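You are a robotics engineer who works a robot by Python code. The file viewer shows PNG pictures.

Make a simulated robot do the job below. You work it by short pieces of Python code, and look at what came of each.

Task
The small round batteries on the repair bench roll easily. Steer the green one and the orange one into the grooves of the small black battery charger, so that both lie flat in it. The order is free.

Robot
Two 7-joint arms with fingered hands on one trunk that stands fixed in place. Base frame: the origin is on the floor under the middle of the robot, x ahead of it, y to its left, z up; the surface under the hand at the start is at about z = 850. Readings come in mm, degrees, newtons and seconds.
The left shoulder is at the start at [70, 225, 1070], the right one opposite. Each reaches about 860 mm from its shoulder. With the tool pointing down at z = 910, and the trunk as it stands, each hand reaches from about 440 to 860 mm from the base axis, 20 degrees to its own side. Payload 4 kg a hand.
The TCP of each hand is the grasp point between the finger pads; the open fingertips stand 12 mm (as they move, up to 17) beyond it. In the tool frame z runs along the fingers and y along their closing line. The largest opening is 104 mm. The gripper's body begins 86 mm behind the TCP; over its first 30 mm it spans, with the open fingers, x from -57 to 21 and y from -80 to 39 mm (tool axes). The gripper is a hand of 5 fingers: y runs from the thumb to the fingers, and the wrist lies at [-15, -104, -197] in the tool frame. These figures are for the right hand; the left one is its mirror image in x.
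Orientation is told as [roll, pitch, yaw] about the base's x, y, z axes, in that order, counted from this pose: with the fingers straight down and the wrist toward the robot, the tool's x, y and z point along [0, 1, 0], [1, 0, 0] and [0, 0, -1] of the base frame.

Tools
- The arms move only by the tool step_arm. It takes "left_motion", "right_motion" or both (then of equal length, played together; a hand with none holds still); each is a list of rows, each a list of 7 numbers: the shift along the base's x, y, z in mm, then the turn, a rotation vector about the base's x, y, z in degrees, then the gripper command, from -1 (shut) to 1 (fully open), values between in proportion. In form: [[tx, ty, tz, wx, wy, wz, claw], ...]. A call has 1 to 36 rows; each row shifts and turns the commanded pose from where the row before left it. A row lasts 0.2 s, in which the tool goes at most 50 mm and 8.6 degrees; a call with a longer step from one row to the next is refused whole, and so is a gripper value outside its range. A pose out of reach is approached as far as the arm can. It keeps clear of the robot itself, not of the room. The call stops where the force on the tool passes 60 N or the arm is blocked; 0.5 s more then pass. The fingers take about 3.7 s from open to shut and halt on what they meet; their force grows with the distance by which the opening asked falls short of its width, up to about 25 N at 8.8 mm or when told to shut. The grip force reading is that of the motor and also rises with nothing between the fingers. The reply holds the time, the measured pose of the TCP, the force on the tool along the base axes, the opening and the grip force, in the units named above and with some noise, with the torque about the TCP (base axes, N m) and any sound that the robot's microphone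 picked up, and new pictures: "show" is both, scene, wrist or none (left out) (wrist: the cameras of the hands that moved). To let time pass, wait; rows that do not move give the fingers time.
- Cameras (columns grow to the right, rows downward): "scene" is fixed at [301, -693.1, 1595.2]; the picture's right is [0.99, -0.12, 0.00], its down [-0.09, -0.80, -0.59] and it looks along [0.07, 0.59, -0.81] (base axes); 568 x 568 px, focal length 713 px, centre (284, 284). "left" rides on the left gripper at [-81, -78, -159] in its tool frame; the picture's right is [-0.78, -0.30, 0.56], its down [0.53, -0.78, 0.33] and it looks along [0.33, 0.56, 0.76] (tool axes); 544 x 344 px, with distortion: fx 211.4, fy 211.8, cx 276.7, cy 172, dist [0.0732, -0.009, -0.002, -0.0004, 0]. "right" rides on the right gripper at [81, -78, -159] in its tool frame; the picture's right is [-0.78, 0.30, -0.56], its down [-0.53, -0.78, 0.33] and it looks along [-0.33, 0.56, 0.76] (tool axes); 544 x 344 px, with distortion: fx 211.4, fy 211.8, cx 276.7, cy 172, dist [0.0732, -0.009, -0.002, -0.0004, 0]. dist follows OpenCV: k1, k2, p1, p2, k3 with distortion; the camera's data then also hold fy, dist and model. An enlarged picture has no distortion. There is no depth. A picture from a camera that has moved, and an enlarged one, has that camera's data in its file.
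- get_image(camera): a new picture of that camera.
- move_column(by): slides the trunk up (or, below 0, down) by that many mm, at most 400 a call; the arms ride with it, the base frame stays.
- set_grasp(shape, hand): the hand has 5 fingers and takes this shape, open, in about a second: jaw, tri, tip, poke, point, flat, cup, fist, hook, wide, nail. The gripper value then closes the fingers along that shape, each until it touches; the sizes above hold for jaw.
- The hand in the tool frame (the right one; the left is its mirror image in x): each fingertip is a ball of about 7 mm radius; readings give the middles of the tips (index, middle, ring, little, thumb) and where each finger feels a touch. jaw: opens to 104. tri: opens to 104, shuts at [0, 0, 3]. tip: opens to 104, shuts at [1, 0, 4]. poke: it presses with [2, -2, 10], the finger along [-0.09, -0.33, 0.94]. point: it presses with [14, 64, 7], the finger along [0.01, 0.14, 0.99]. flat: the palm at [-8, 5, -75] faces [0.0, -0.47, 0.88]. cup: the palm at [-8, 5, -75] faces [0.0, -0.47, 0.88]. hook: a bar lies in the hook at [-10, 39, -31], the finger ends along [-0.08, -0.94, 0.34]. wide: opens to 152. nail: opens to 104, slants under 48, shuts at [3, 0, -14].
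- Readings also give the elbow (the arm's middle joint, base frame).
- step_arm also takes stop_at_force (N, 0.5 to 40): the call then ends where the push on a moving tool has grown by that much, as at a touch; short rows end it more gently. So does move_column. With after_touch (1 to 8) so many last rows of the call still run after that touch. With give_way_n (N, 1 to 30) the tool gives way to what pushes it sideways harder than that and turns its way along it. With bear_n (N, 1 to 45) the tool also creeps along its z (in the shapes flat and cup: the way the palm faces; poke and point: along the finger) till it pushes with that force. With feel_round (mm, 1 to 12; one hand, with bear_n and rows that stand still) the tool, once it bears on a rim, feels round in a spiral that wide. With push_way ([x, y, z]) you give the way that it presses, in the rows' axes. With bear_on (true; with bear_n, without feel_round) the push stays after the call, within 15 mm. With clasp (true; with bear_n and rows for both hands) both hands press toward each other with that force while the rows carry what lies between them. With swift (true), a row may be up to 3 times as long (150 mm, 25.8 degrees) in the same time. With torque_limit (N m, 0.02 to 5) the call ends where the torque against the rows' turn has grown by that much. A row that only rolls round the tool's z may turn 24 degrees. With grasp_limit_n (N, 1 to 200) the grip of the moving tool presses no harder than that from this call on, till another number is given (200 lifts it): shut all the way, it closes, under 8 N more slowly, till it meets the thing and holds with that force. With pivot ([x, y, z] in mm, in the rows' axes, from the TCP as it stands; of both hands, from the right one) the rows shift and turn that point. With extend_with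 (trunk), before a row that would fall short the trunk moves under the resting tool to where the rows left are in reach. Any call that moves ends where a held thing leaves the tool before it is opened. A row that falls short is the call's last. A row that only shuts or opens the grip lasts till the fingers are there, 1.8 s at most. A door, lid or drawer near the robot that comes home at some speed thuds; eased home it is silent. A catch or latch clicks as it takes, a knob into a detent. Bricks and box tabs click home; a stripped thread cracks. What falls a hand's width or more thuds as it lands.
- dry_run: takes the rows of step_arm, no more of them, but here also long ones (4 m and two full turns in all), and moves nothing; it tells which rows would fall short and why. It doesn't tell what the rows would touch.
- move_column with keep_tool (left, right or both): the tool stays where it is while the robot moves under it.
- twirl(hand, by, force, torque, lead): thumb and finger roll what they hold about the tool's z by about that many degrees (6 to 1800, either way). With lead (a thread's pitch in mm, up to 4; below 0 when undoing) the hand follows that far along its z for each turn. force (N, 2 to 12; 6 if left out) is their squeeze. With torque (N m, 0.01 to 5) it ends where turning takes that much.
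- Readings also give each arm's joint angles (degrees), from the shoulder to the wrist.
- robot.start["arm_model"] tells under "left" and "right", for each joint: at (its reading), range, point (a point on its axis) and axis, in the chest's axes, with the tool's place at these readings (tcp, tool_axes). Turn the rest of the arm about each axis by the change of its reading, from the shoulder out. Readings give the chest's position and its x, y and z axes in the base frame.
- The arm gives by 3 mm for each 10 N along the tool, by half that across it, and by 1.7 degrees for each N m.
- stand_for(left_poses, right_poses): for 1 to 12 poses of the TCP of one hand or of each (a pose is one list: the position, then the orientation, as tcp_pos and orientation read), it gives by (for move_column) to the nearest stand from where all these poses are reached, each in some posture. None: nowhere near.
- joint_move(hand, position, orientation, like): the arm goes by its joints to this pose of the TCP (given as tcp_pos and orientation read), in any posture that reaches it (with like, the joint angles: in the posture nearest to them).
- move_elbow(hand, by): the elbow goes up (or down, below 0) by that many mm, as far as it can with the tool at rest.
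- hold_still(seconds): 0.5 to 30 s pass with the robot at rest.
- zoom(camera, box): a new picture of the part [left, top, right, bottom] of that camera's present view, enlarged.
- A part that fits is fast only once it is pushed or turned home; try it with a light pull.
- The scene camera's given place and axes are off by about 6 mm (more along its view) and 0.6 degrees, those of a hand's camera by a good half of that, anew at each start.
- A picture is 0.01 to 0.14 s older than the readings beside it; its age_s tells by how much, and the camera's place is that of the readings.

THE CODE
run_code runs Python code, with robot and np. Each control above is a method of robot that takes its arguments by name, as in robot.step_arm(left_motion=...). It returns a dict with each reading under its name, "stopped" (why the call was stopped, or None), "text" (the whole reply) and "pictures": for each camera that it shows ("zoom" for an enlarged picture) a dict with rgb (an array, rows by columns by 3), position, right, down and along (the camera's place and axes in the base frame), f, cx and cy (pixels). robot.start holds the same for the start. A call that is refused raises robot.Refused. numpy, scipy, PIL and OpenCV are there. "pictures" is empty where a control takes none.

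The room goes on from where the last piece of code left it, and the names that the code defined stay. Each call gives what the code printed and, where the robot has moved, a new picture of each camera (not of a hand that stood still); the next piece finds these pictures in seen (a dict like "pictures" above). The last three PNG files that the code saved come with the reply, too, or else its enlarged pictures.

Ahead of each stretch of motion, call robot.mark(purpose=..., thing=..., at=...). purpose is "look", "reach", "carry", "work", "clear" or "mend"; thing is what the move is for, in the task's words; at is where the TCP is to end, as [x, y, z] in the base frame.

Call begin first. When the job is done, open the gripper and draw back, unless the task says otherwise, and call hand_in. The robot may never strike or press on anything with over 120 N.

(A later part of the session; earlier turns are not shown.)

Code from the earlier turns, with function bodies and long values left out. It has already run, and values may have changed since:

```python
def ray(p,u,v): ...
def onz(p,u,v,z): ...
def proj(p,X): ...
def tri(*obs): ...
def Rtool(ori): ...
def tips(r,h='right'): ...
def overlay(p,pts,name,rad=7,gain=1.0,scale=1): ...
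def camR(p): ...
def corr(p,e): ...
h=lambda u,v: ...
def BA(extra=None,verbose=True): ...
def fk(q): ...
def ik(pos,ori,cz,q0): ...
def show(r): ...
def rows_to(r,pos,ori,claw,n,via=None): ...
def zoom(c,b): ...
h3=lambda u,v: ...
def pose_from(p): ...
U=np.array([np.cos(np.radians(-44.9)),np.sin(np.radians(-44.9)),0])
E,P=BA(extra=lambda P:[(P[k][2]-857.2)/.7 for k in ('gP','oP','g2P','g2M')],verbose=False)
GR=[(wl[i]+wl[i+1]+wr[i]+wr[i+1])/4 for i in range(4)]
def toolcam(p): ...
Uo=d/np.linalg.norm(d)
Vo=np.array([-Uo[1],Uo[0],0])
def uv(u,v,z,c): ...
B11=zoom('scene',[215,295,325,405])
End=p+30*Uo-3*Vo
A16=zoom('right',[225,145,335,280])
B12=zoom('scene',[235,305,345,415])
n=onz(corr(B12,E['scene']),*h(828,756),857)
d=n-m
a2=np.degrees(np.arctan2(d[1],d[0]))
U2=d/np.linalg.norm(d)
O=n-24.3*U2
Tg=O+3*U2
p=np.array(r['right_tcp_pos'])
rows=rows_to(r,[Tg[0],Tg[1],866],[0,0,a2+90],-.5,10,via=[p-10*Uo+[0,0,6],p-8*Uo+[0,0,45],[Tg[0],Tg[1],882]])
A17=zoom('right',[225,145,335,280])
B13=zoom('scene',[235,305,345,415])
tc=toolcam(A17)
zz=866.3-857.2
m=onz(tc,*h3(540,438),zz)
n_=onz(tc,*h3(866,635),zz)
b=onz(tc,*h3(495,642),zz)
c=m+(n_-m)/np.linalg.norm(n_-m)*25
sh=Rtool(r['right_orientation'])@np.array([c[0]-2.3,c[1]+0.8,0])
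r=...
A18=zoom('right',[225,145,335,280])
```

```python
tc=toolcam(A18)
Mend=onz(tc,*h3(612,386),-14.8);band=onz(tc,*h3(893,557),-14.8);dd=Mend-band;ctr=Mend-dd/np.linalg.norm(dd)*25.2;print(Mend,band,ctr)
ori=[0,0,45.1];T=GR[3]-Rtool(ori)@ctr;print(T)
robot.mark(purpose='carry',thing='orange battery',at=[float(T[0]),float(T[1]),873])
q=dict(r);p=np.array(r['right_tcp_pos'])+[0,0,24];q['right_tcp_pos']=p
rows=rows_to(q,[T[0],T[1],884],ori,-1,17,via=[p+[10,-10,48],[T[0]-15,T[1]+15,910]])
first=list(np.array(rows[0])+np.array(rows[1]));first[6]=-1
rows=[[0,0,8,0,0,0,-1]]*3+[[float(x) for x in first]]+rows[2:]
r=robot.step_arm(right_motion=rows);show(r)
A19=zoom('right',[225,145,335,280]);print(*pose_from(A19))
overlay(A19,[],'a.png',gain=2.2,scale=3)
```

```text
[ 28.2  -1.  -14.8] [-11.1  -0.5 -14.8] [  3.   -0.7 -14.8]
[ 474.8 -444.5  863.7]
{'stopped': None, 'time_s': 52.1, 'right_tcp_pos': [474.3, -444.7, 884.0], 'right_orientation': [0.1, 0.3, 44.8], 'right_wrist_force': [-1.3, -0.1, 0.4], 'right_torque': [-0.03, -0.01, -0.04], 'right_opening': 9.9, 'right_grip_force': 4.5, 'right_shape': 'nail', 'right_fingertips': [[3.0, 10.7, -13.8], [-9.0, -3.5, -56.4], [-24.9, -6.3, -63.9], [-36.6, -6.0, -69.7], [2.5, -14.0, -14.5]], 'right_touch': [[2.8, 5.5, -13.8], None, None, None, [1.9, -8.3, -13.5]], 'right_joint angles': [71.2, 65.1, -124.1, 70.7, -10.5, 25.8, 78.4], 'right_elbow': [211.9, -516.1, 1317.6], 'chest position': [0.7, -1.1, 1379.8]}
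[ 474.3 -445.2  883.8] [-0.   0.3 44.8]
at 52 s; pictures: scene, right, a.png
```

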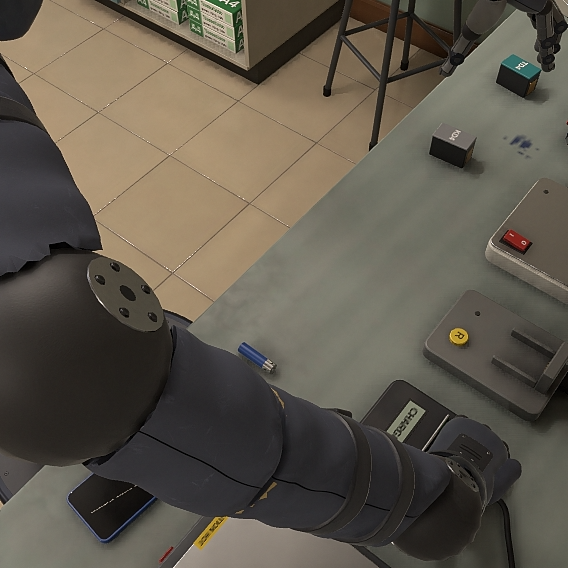

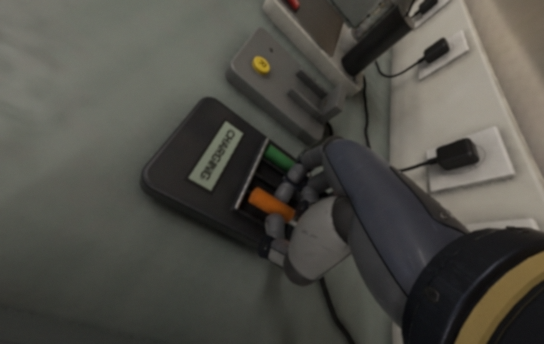

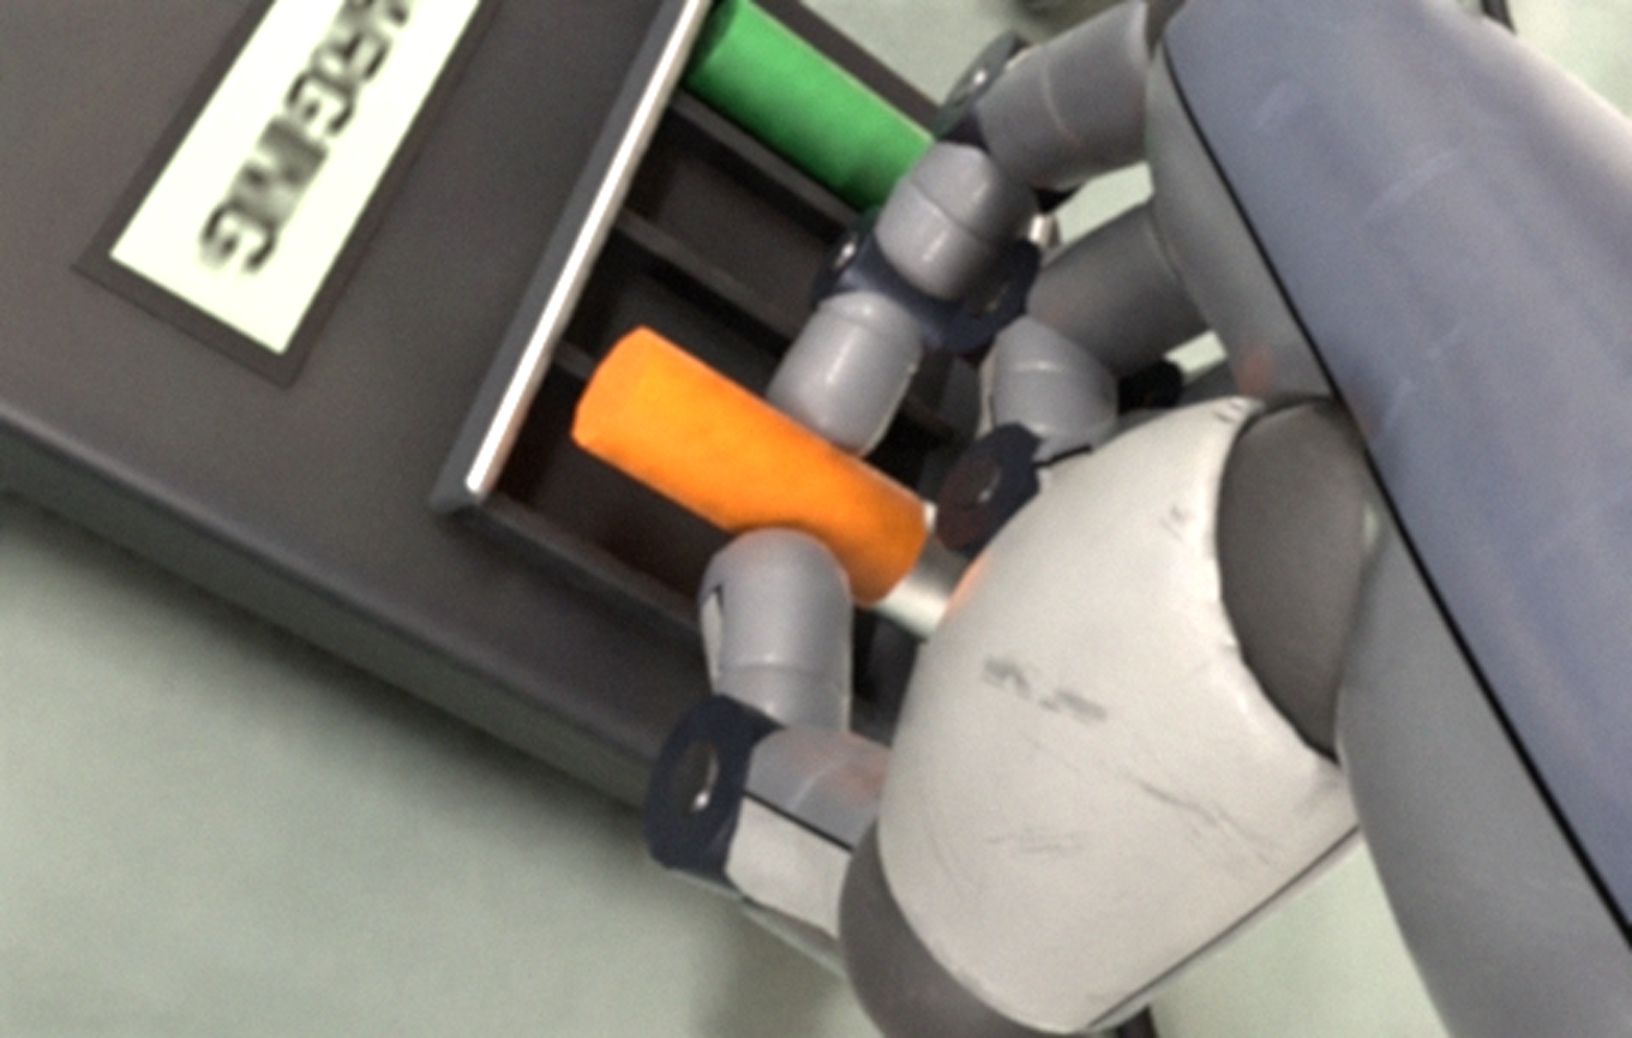

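```python
tc=toolcam(A19);zt=884.3
ra=onz(tc,*h3(479,487),zt-884.8);ra2=onz(tc,*h3(695,10),zt-884.8);w4=onz(tc,*h3(600,567),zt-879.5);w3=onz(tc,*h3(572,360),zt-879.5)
Mend=onz(tc,*h3(611,385),-14.8);band=onz(tc,*h3(893,559),-14.8);print(ra,ra2,w4,w3,Mend,band)
sh=Rtool(r['right_orientation'])@np.array([ra[0]-30.5-(Mend[0]-25.2),(w4[1]+w3[1])/2-(Mend[1]+band[1])/2,0]);print(sh)
assert np.linalg.norm(sh)<4
r=robot.step_arm(right_motion=[[float(sh[0]*f),float(sh[1]*f),dz,0,0,0,-1] for dz,f in ((-3.5,.6),(-4,.4),(-2,0),(-1,0),(-1,0))],stop_at_force=2);show(r)
A20=zoom('right',[225,145,335,280]);print(*pose_from(A20))
overlay(A20,[],'a.png',gain=2.2,scale=2)
```

```text
[ 32.3 -12.2  -0.5] [33.  60.  -0.5] [ 13.7 -11.    4.8] [26.9  9.5  4.8] [ 28.3  -1.  -14.8] [-11.2  -0.7 -14.8]
[ 1.  -0.9 -0. ]
{'stopped': "stopped in row 5 (right hand): the force on the tool changed by as much as was asked; the commanded pose now lies on the row's line, as far along as the tool got", 'time_s': 54.0, 'right_tcp_pos': [475.6, -446.0, 873.0], 'right_orientation': [0.1, 0.2, 44.8], 'right_wrist_force': [-0.4, 0.2, 0.5], 'right_torque': [0.01, 0.0, 0.02], 'right_opening': 10.5, 'right_grip_force': 5.3, 'right_shape': 'nail', 'right_fingertips': [[4.5, 10.5, -14.1], [-9.0, -3.5, -56.4], [-24.7, -5.0, -63.5], [-36.6, -6.0, -69.7], [2.5, -14.0, -14.5]], 'right_touch': [[3.8, 6.8, -12.9], None, None, None, [3.3, -8.5, -14.4]], 'right_joint angles': [68.1, 63.7, -122.1, 68.0, -8.8, 26.4, 76.3], 'right_elbow': [213.2, -513.6, 1313.5], 'chest position': [0.5, -0.9, 1379.8]}
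[ 476.  -446.7  872.2] [ 0.   0.3 44.8]
at 54 s; pictures: scene, right, a.png
```

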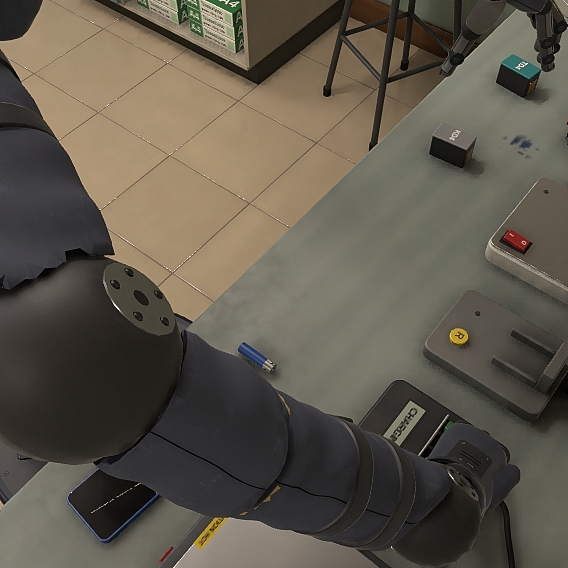

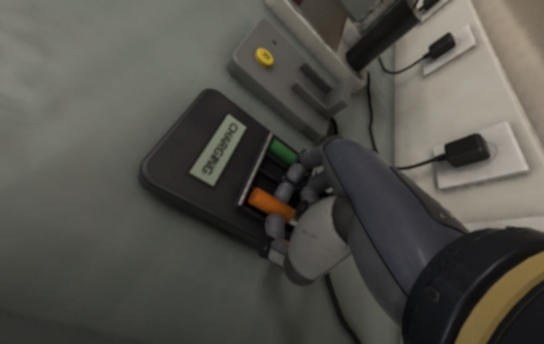

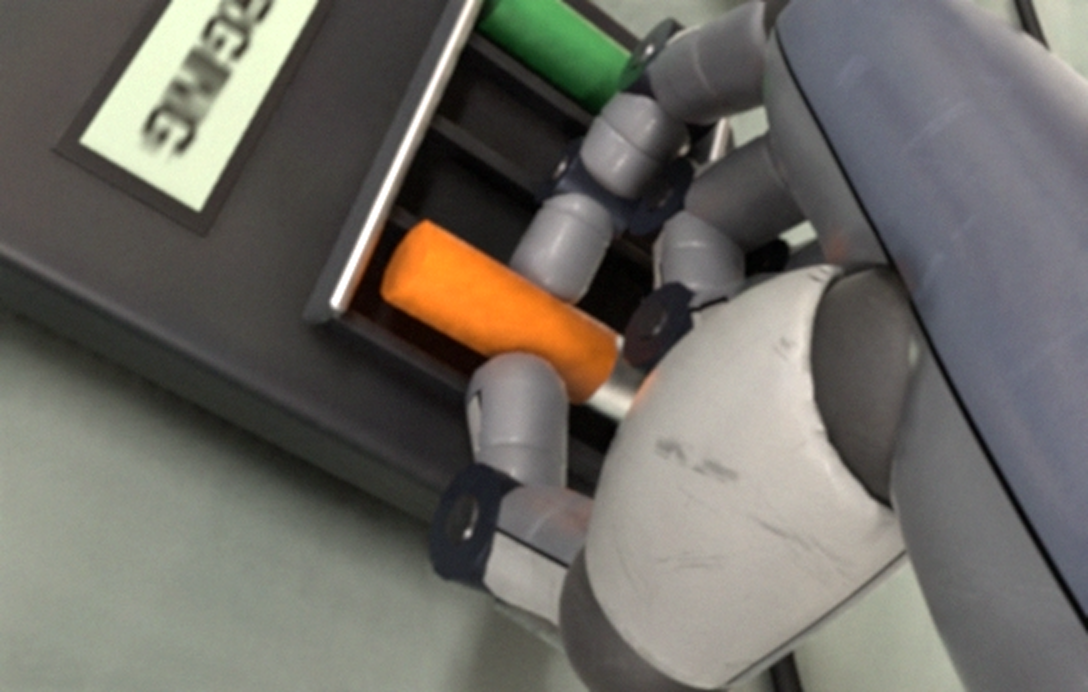

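```python
robot.mark(purpose='clear',thing='orange battery',at=[390,-350,980])
r=robot.step_arm(right_motion=[[0,0,0,0,0,0,-.56]]*2);show(r)
A21=zoom('right',[225,145,335,280])
overlay(A21,[],'a.png',gain=2.2,scale=2)
```

```text
{'stopped': None, 'time_s': 55.5, 'right_tcp_pos': [475.7, -446.1, 872.7], 'right_orientation': [0.1, 0.3, 44.8], 'right_wrist_force': [0.7, -0.4, 0.2], 'right_mean force': [0.04, -0.03, 0.43], 'right_torque': [-0.02, -0.02, -0.02], 'right_opening': 23.8, 'right_grip_force': 0.0, 'right_shape': 'nail', 'right_fingertips': [[2.7, 18.9, -14.7], [-8.9, -3.9, -48.2], [-24.7, -5.7, -58.4], [-36.2, -6.4, -62.9], [2.0, -20.3, -14.2]], 'right_joint angles': [68.1, 63.7, -122.1, 67.9, -8.7, 26.4, 76.3], 'right_elbow': [214.7, -514.4, 1310.1], 'chest position': [0.6, -1.0, 1379.8]}
at 56 s; pictures: scene, right, a.png
```

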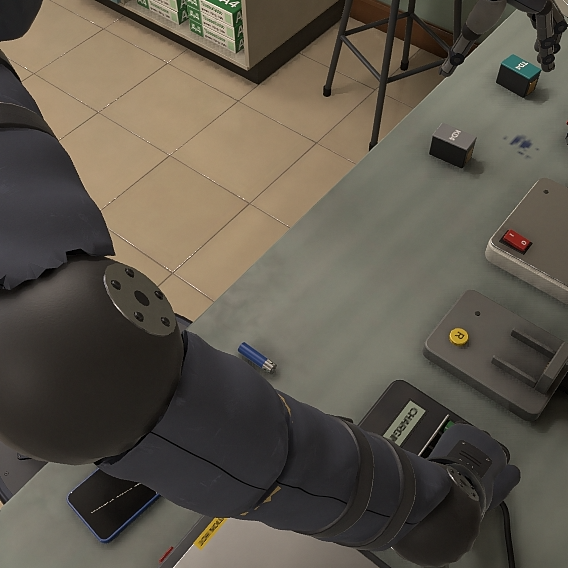

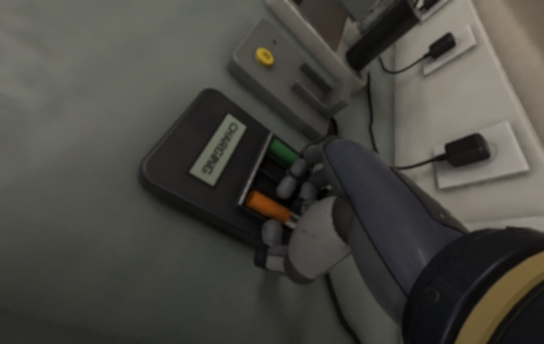

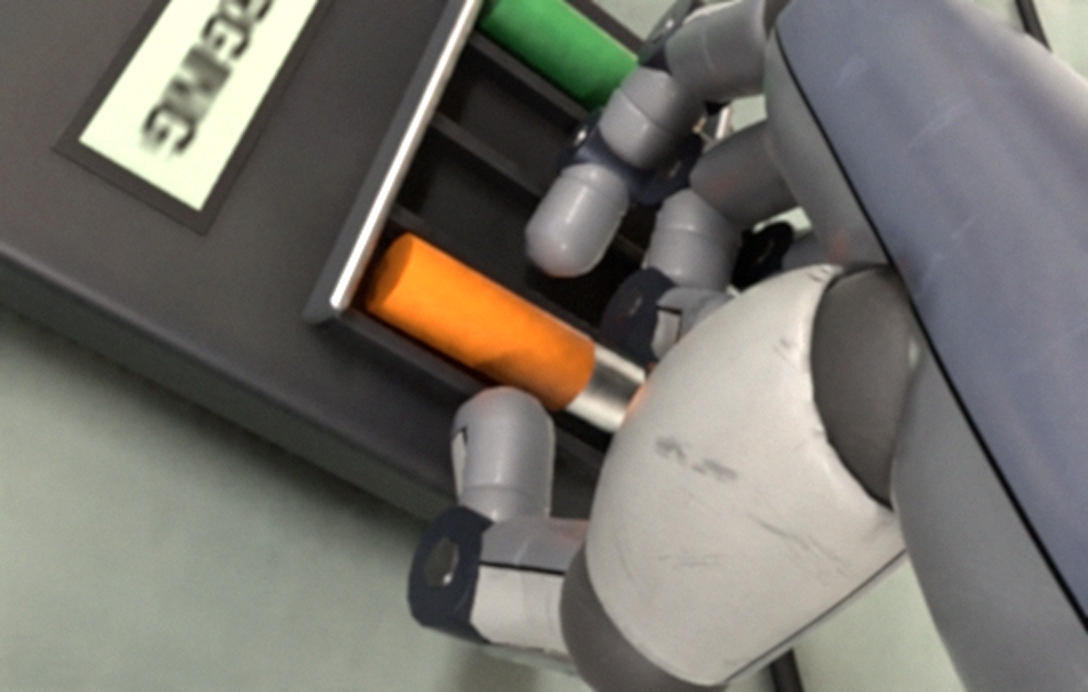

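```python
p=np.array(r['right_tcp_pos'])
rows=rows_to(r,[370,-340,980],[0,0,45],1,15,via=[p+[0,0,100]])
for i in range(4): rows[i][6]=-.56
dr=robot.dry_run(right_motion=rows);print(dr['text'])
assert 'every row' in dr['text']
robot.mark(purpose='clear',thing='orange battery',at=[370,-340,980])
r=robot.step_arm(right_motion=rows);show(r)
B14=zoom('scene',[400,408,508,516])
overlay(corr(B14,E['scene']),[GR[i]+24.3*U+[0,0,3] for i in (0,3)],'b.png',rad=1,gain=1.7,scale=2)
```

```text
every row is in reach
right fingertips at the last pose, as now bent (base frame): [[381.0, -324.0, 995.0], [374.0, -348.0, 1029.0], [383.0, -361.0, 1039.0], [391.0, -370.0, 1044.0], [355.0, -352.0, 996.0]]
{'stopped': None, 'time_s': 59.0, 'right_tcp_pos': [369.0, -340.8, 980.1], 'right_orientation': [-0.2, -0.1, 45.2], 'right_wrist_force': [0.2, 0.0, -1.0], 'right_torque': [0.04, -0.03, 0.0], 'right_opening': 91.6, 'right_grip_force': 0.1, 'right_shape': 'nail', 'right_fingertips': [[0.9, 57.8, 2.1], [-8.9, -4.4, -46.4], [-25.6, -6.3, -56.0], [-36.9, -8.1, -61.9], [1.0, -59.8, 0.6]], 'right_joint angles': [84.2, 87.9, -125.7, 116.9, -95.1, 17.9, 156.6], 'right_elbow': [98.2, -555.1, 1366.0], 'chest position': [0.7, -1.1, 1379.8]}
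at 59 s; pictures: scene, right, b.png
```

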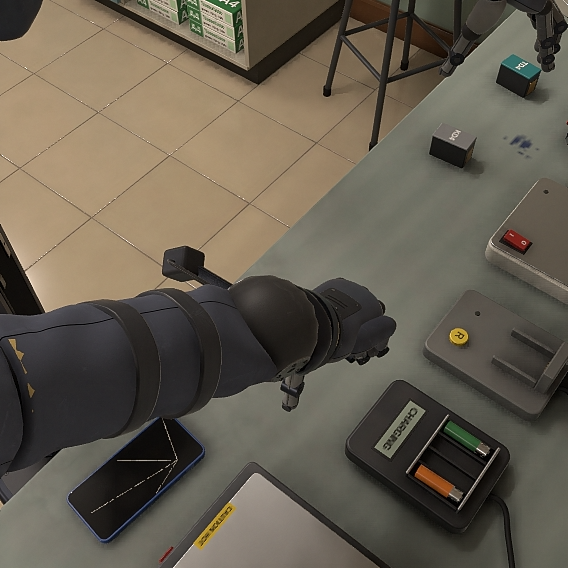

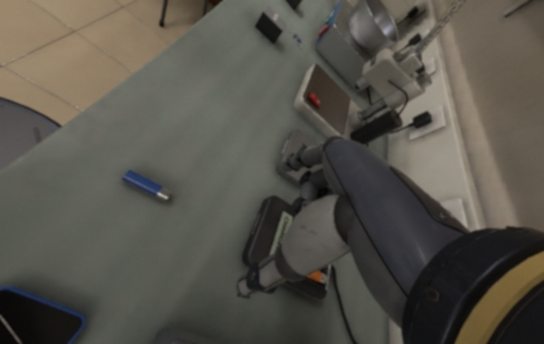

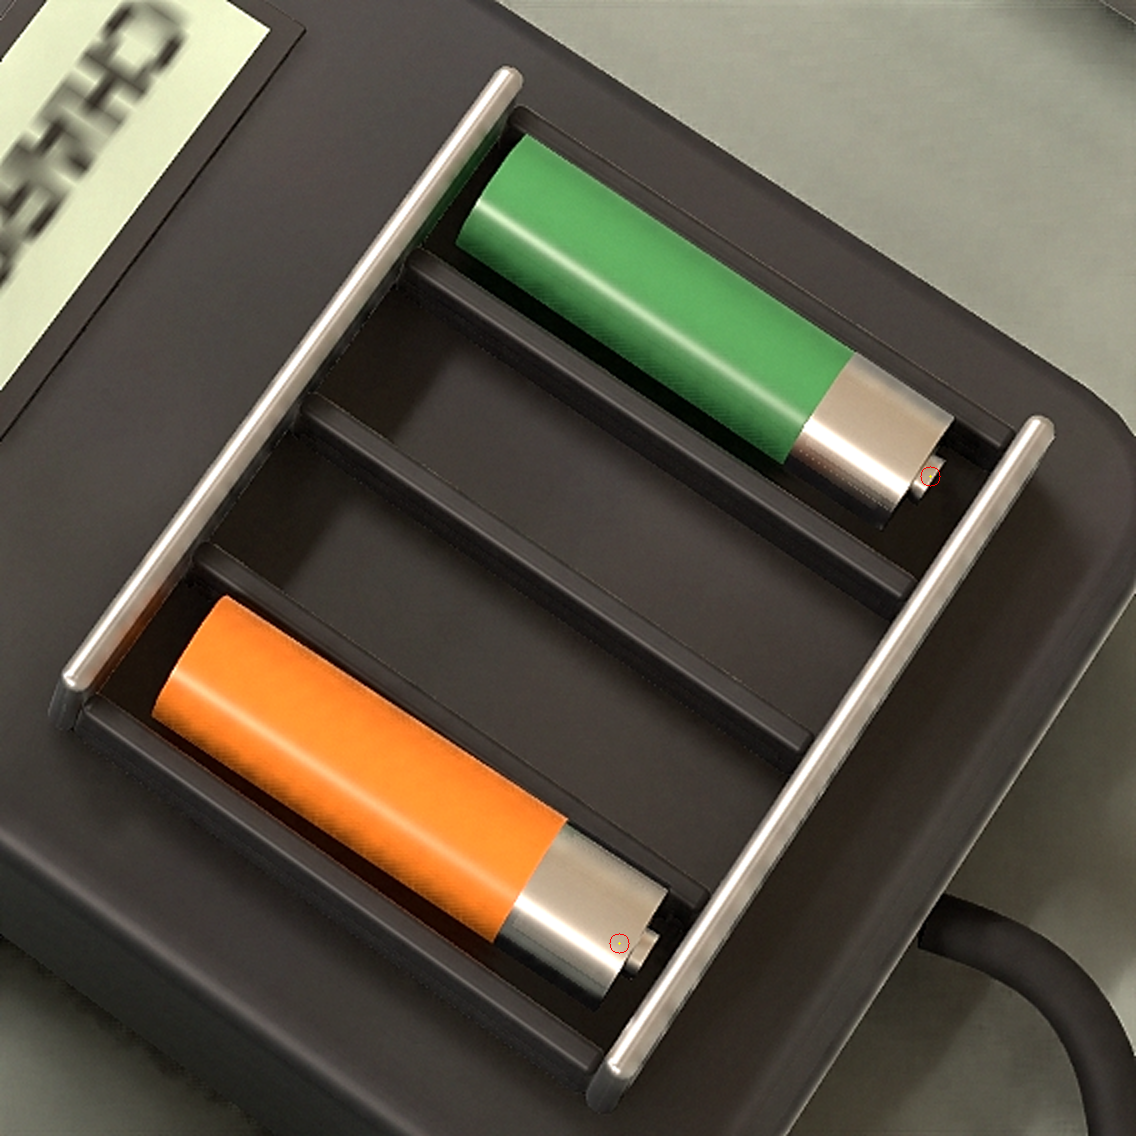

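Request:
hand_in()

```text
Handed in.
```

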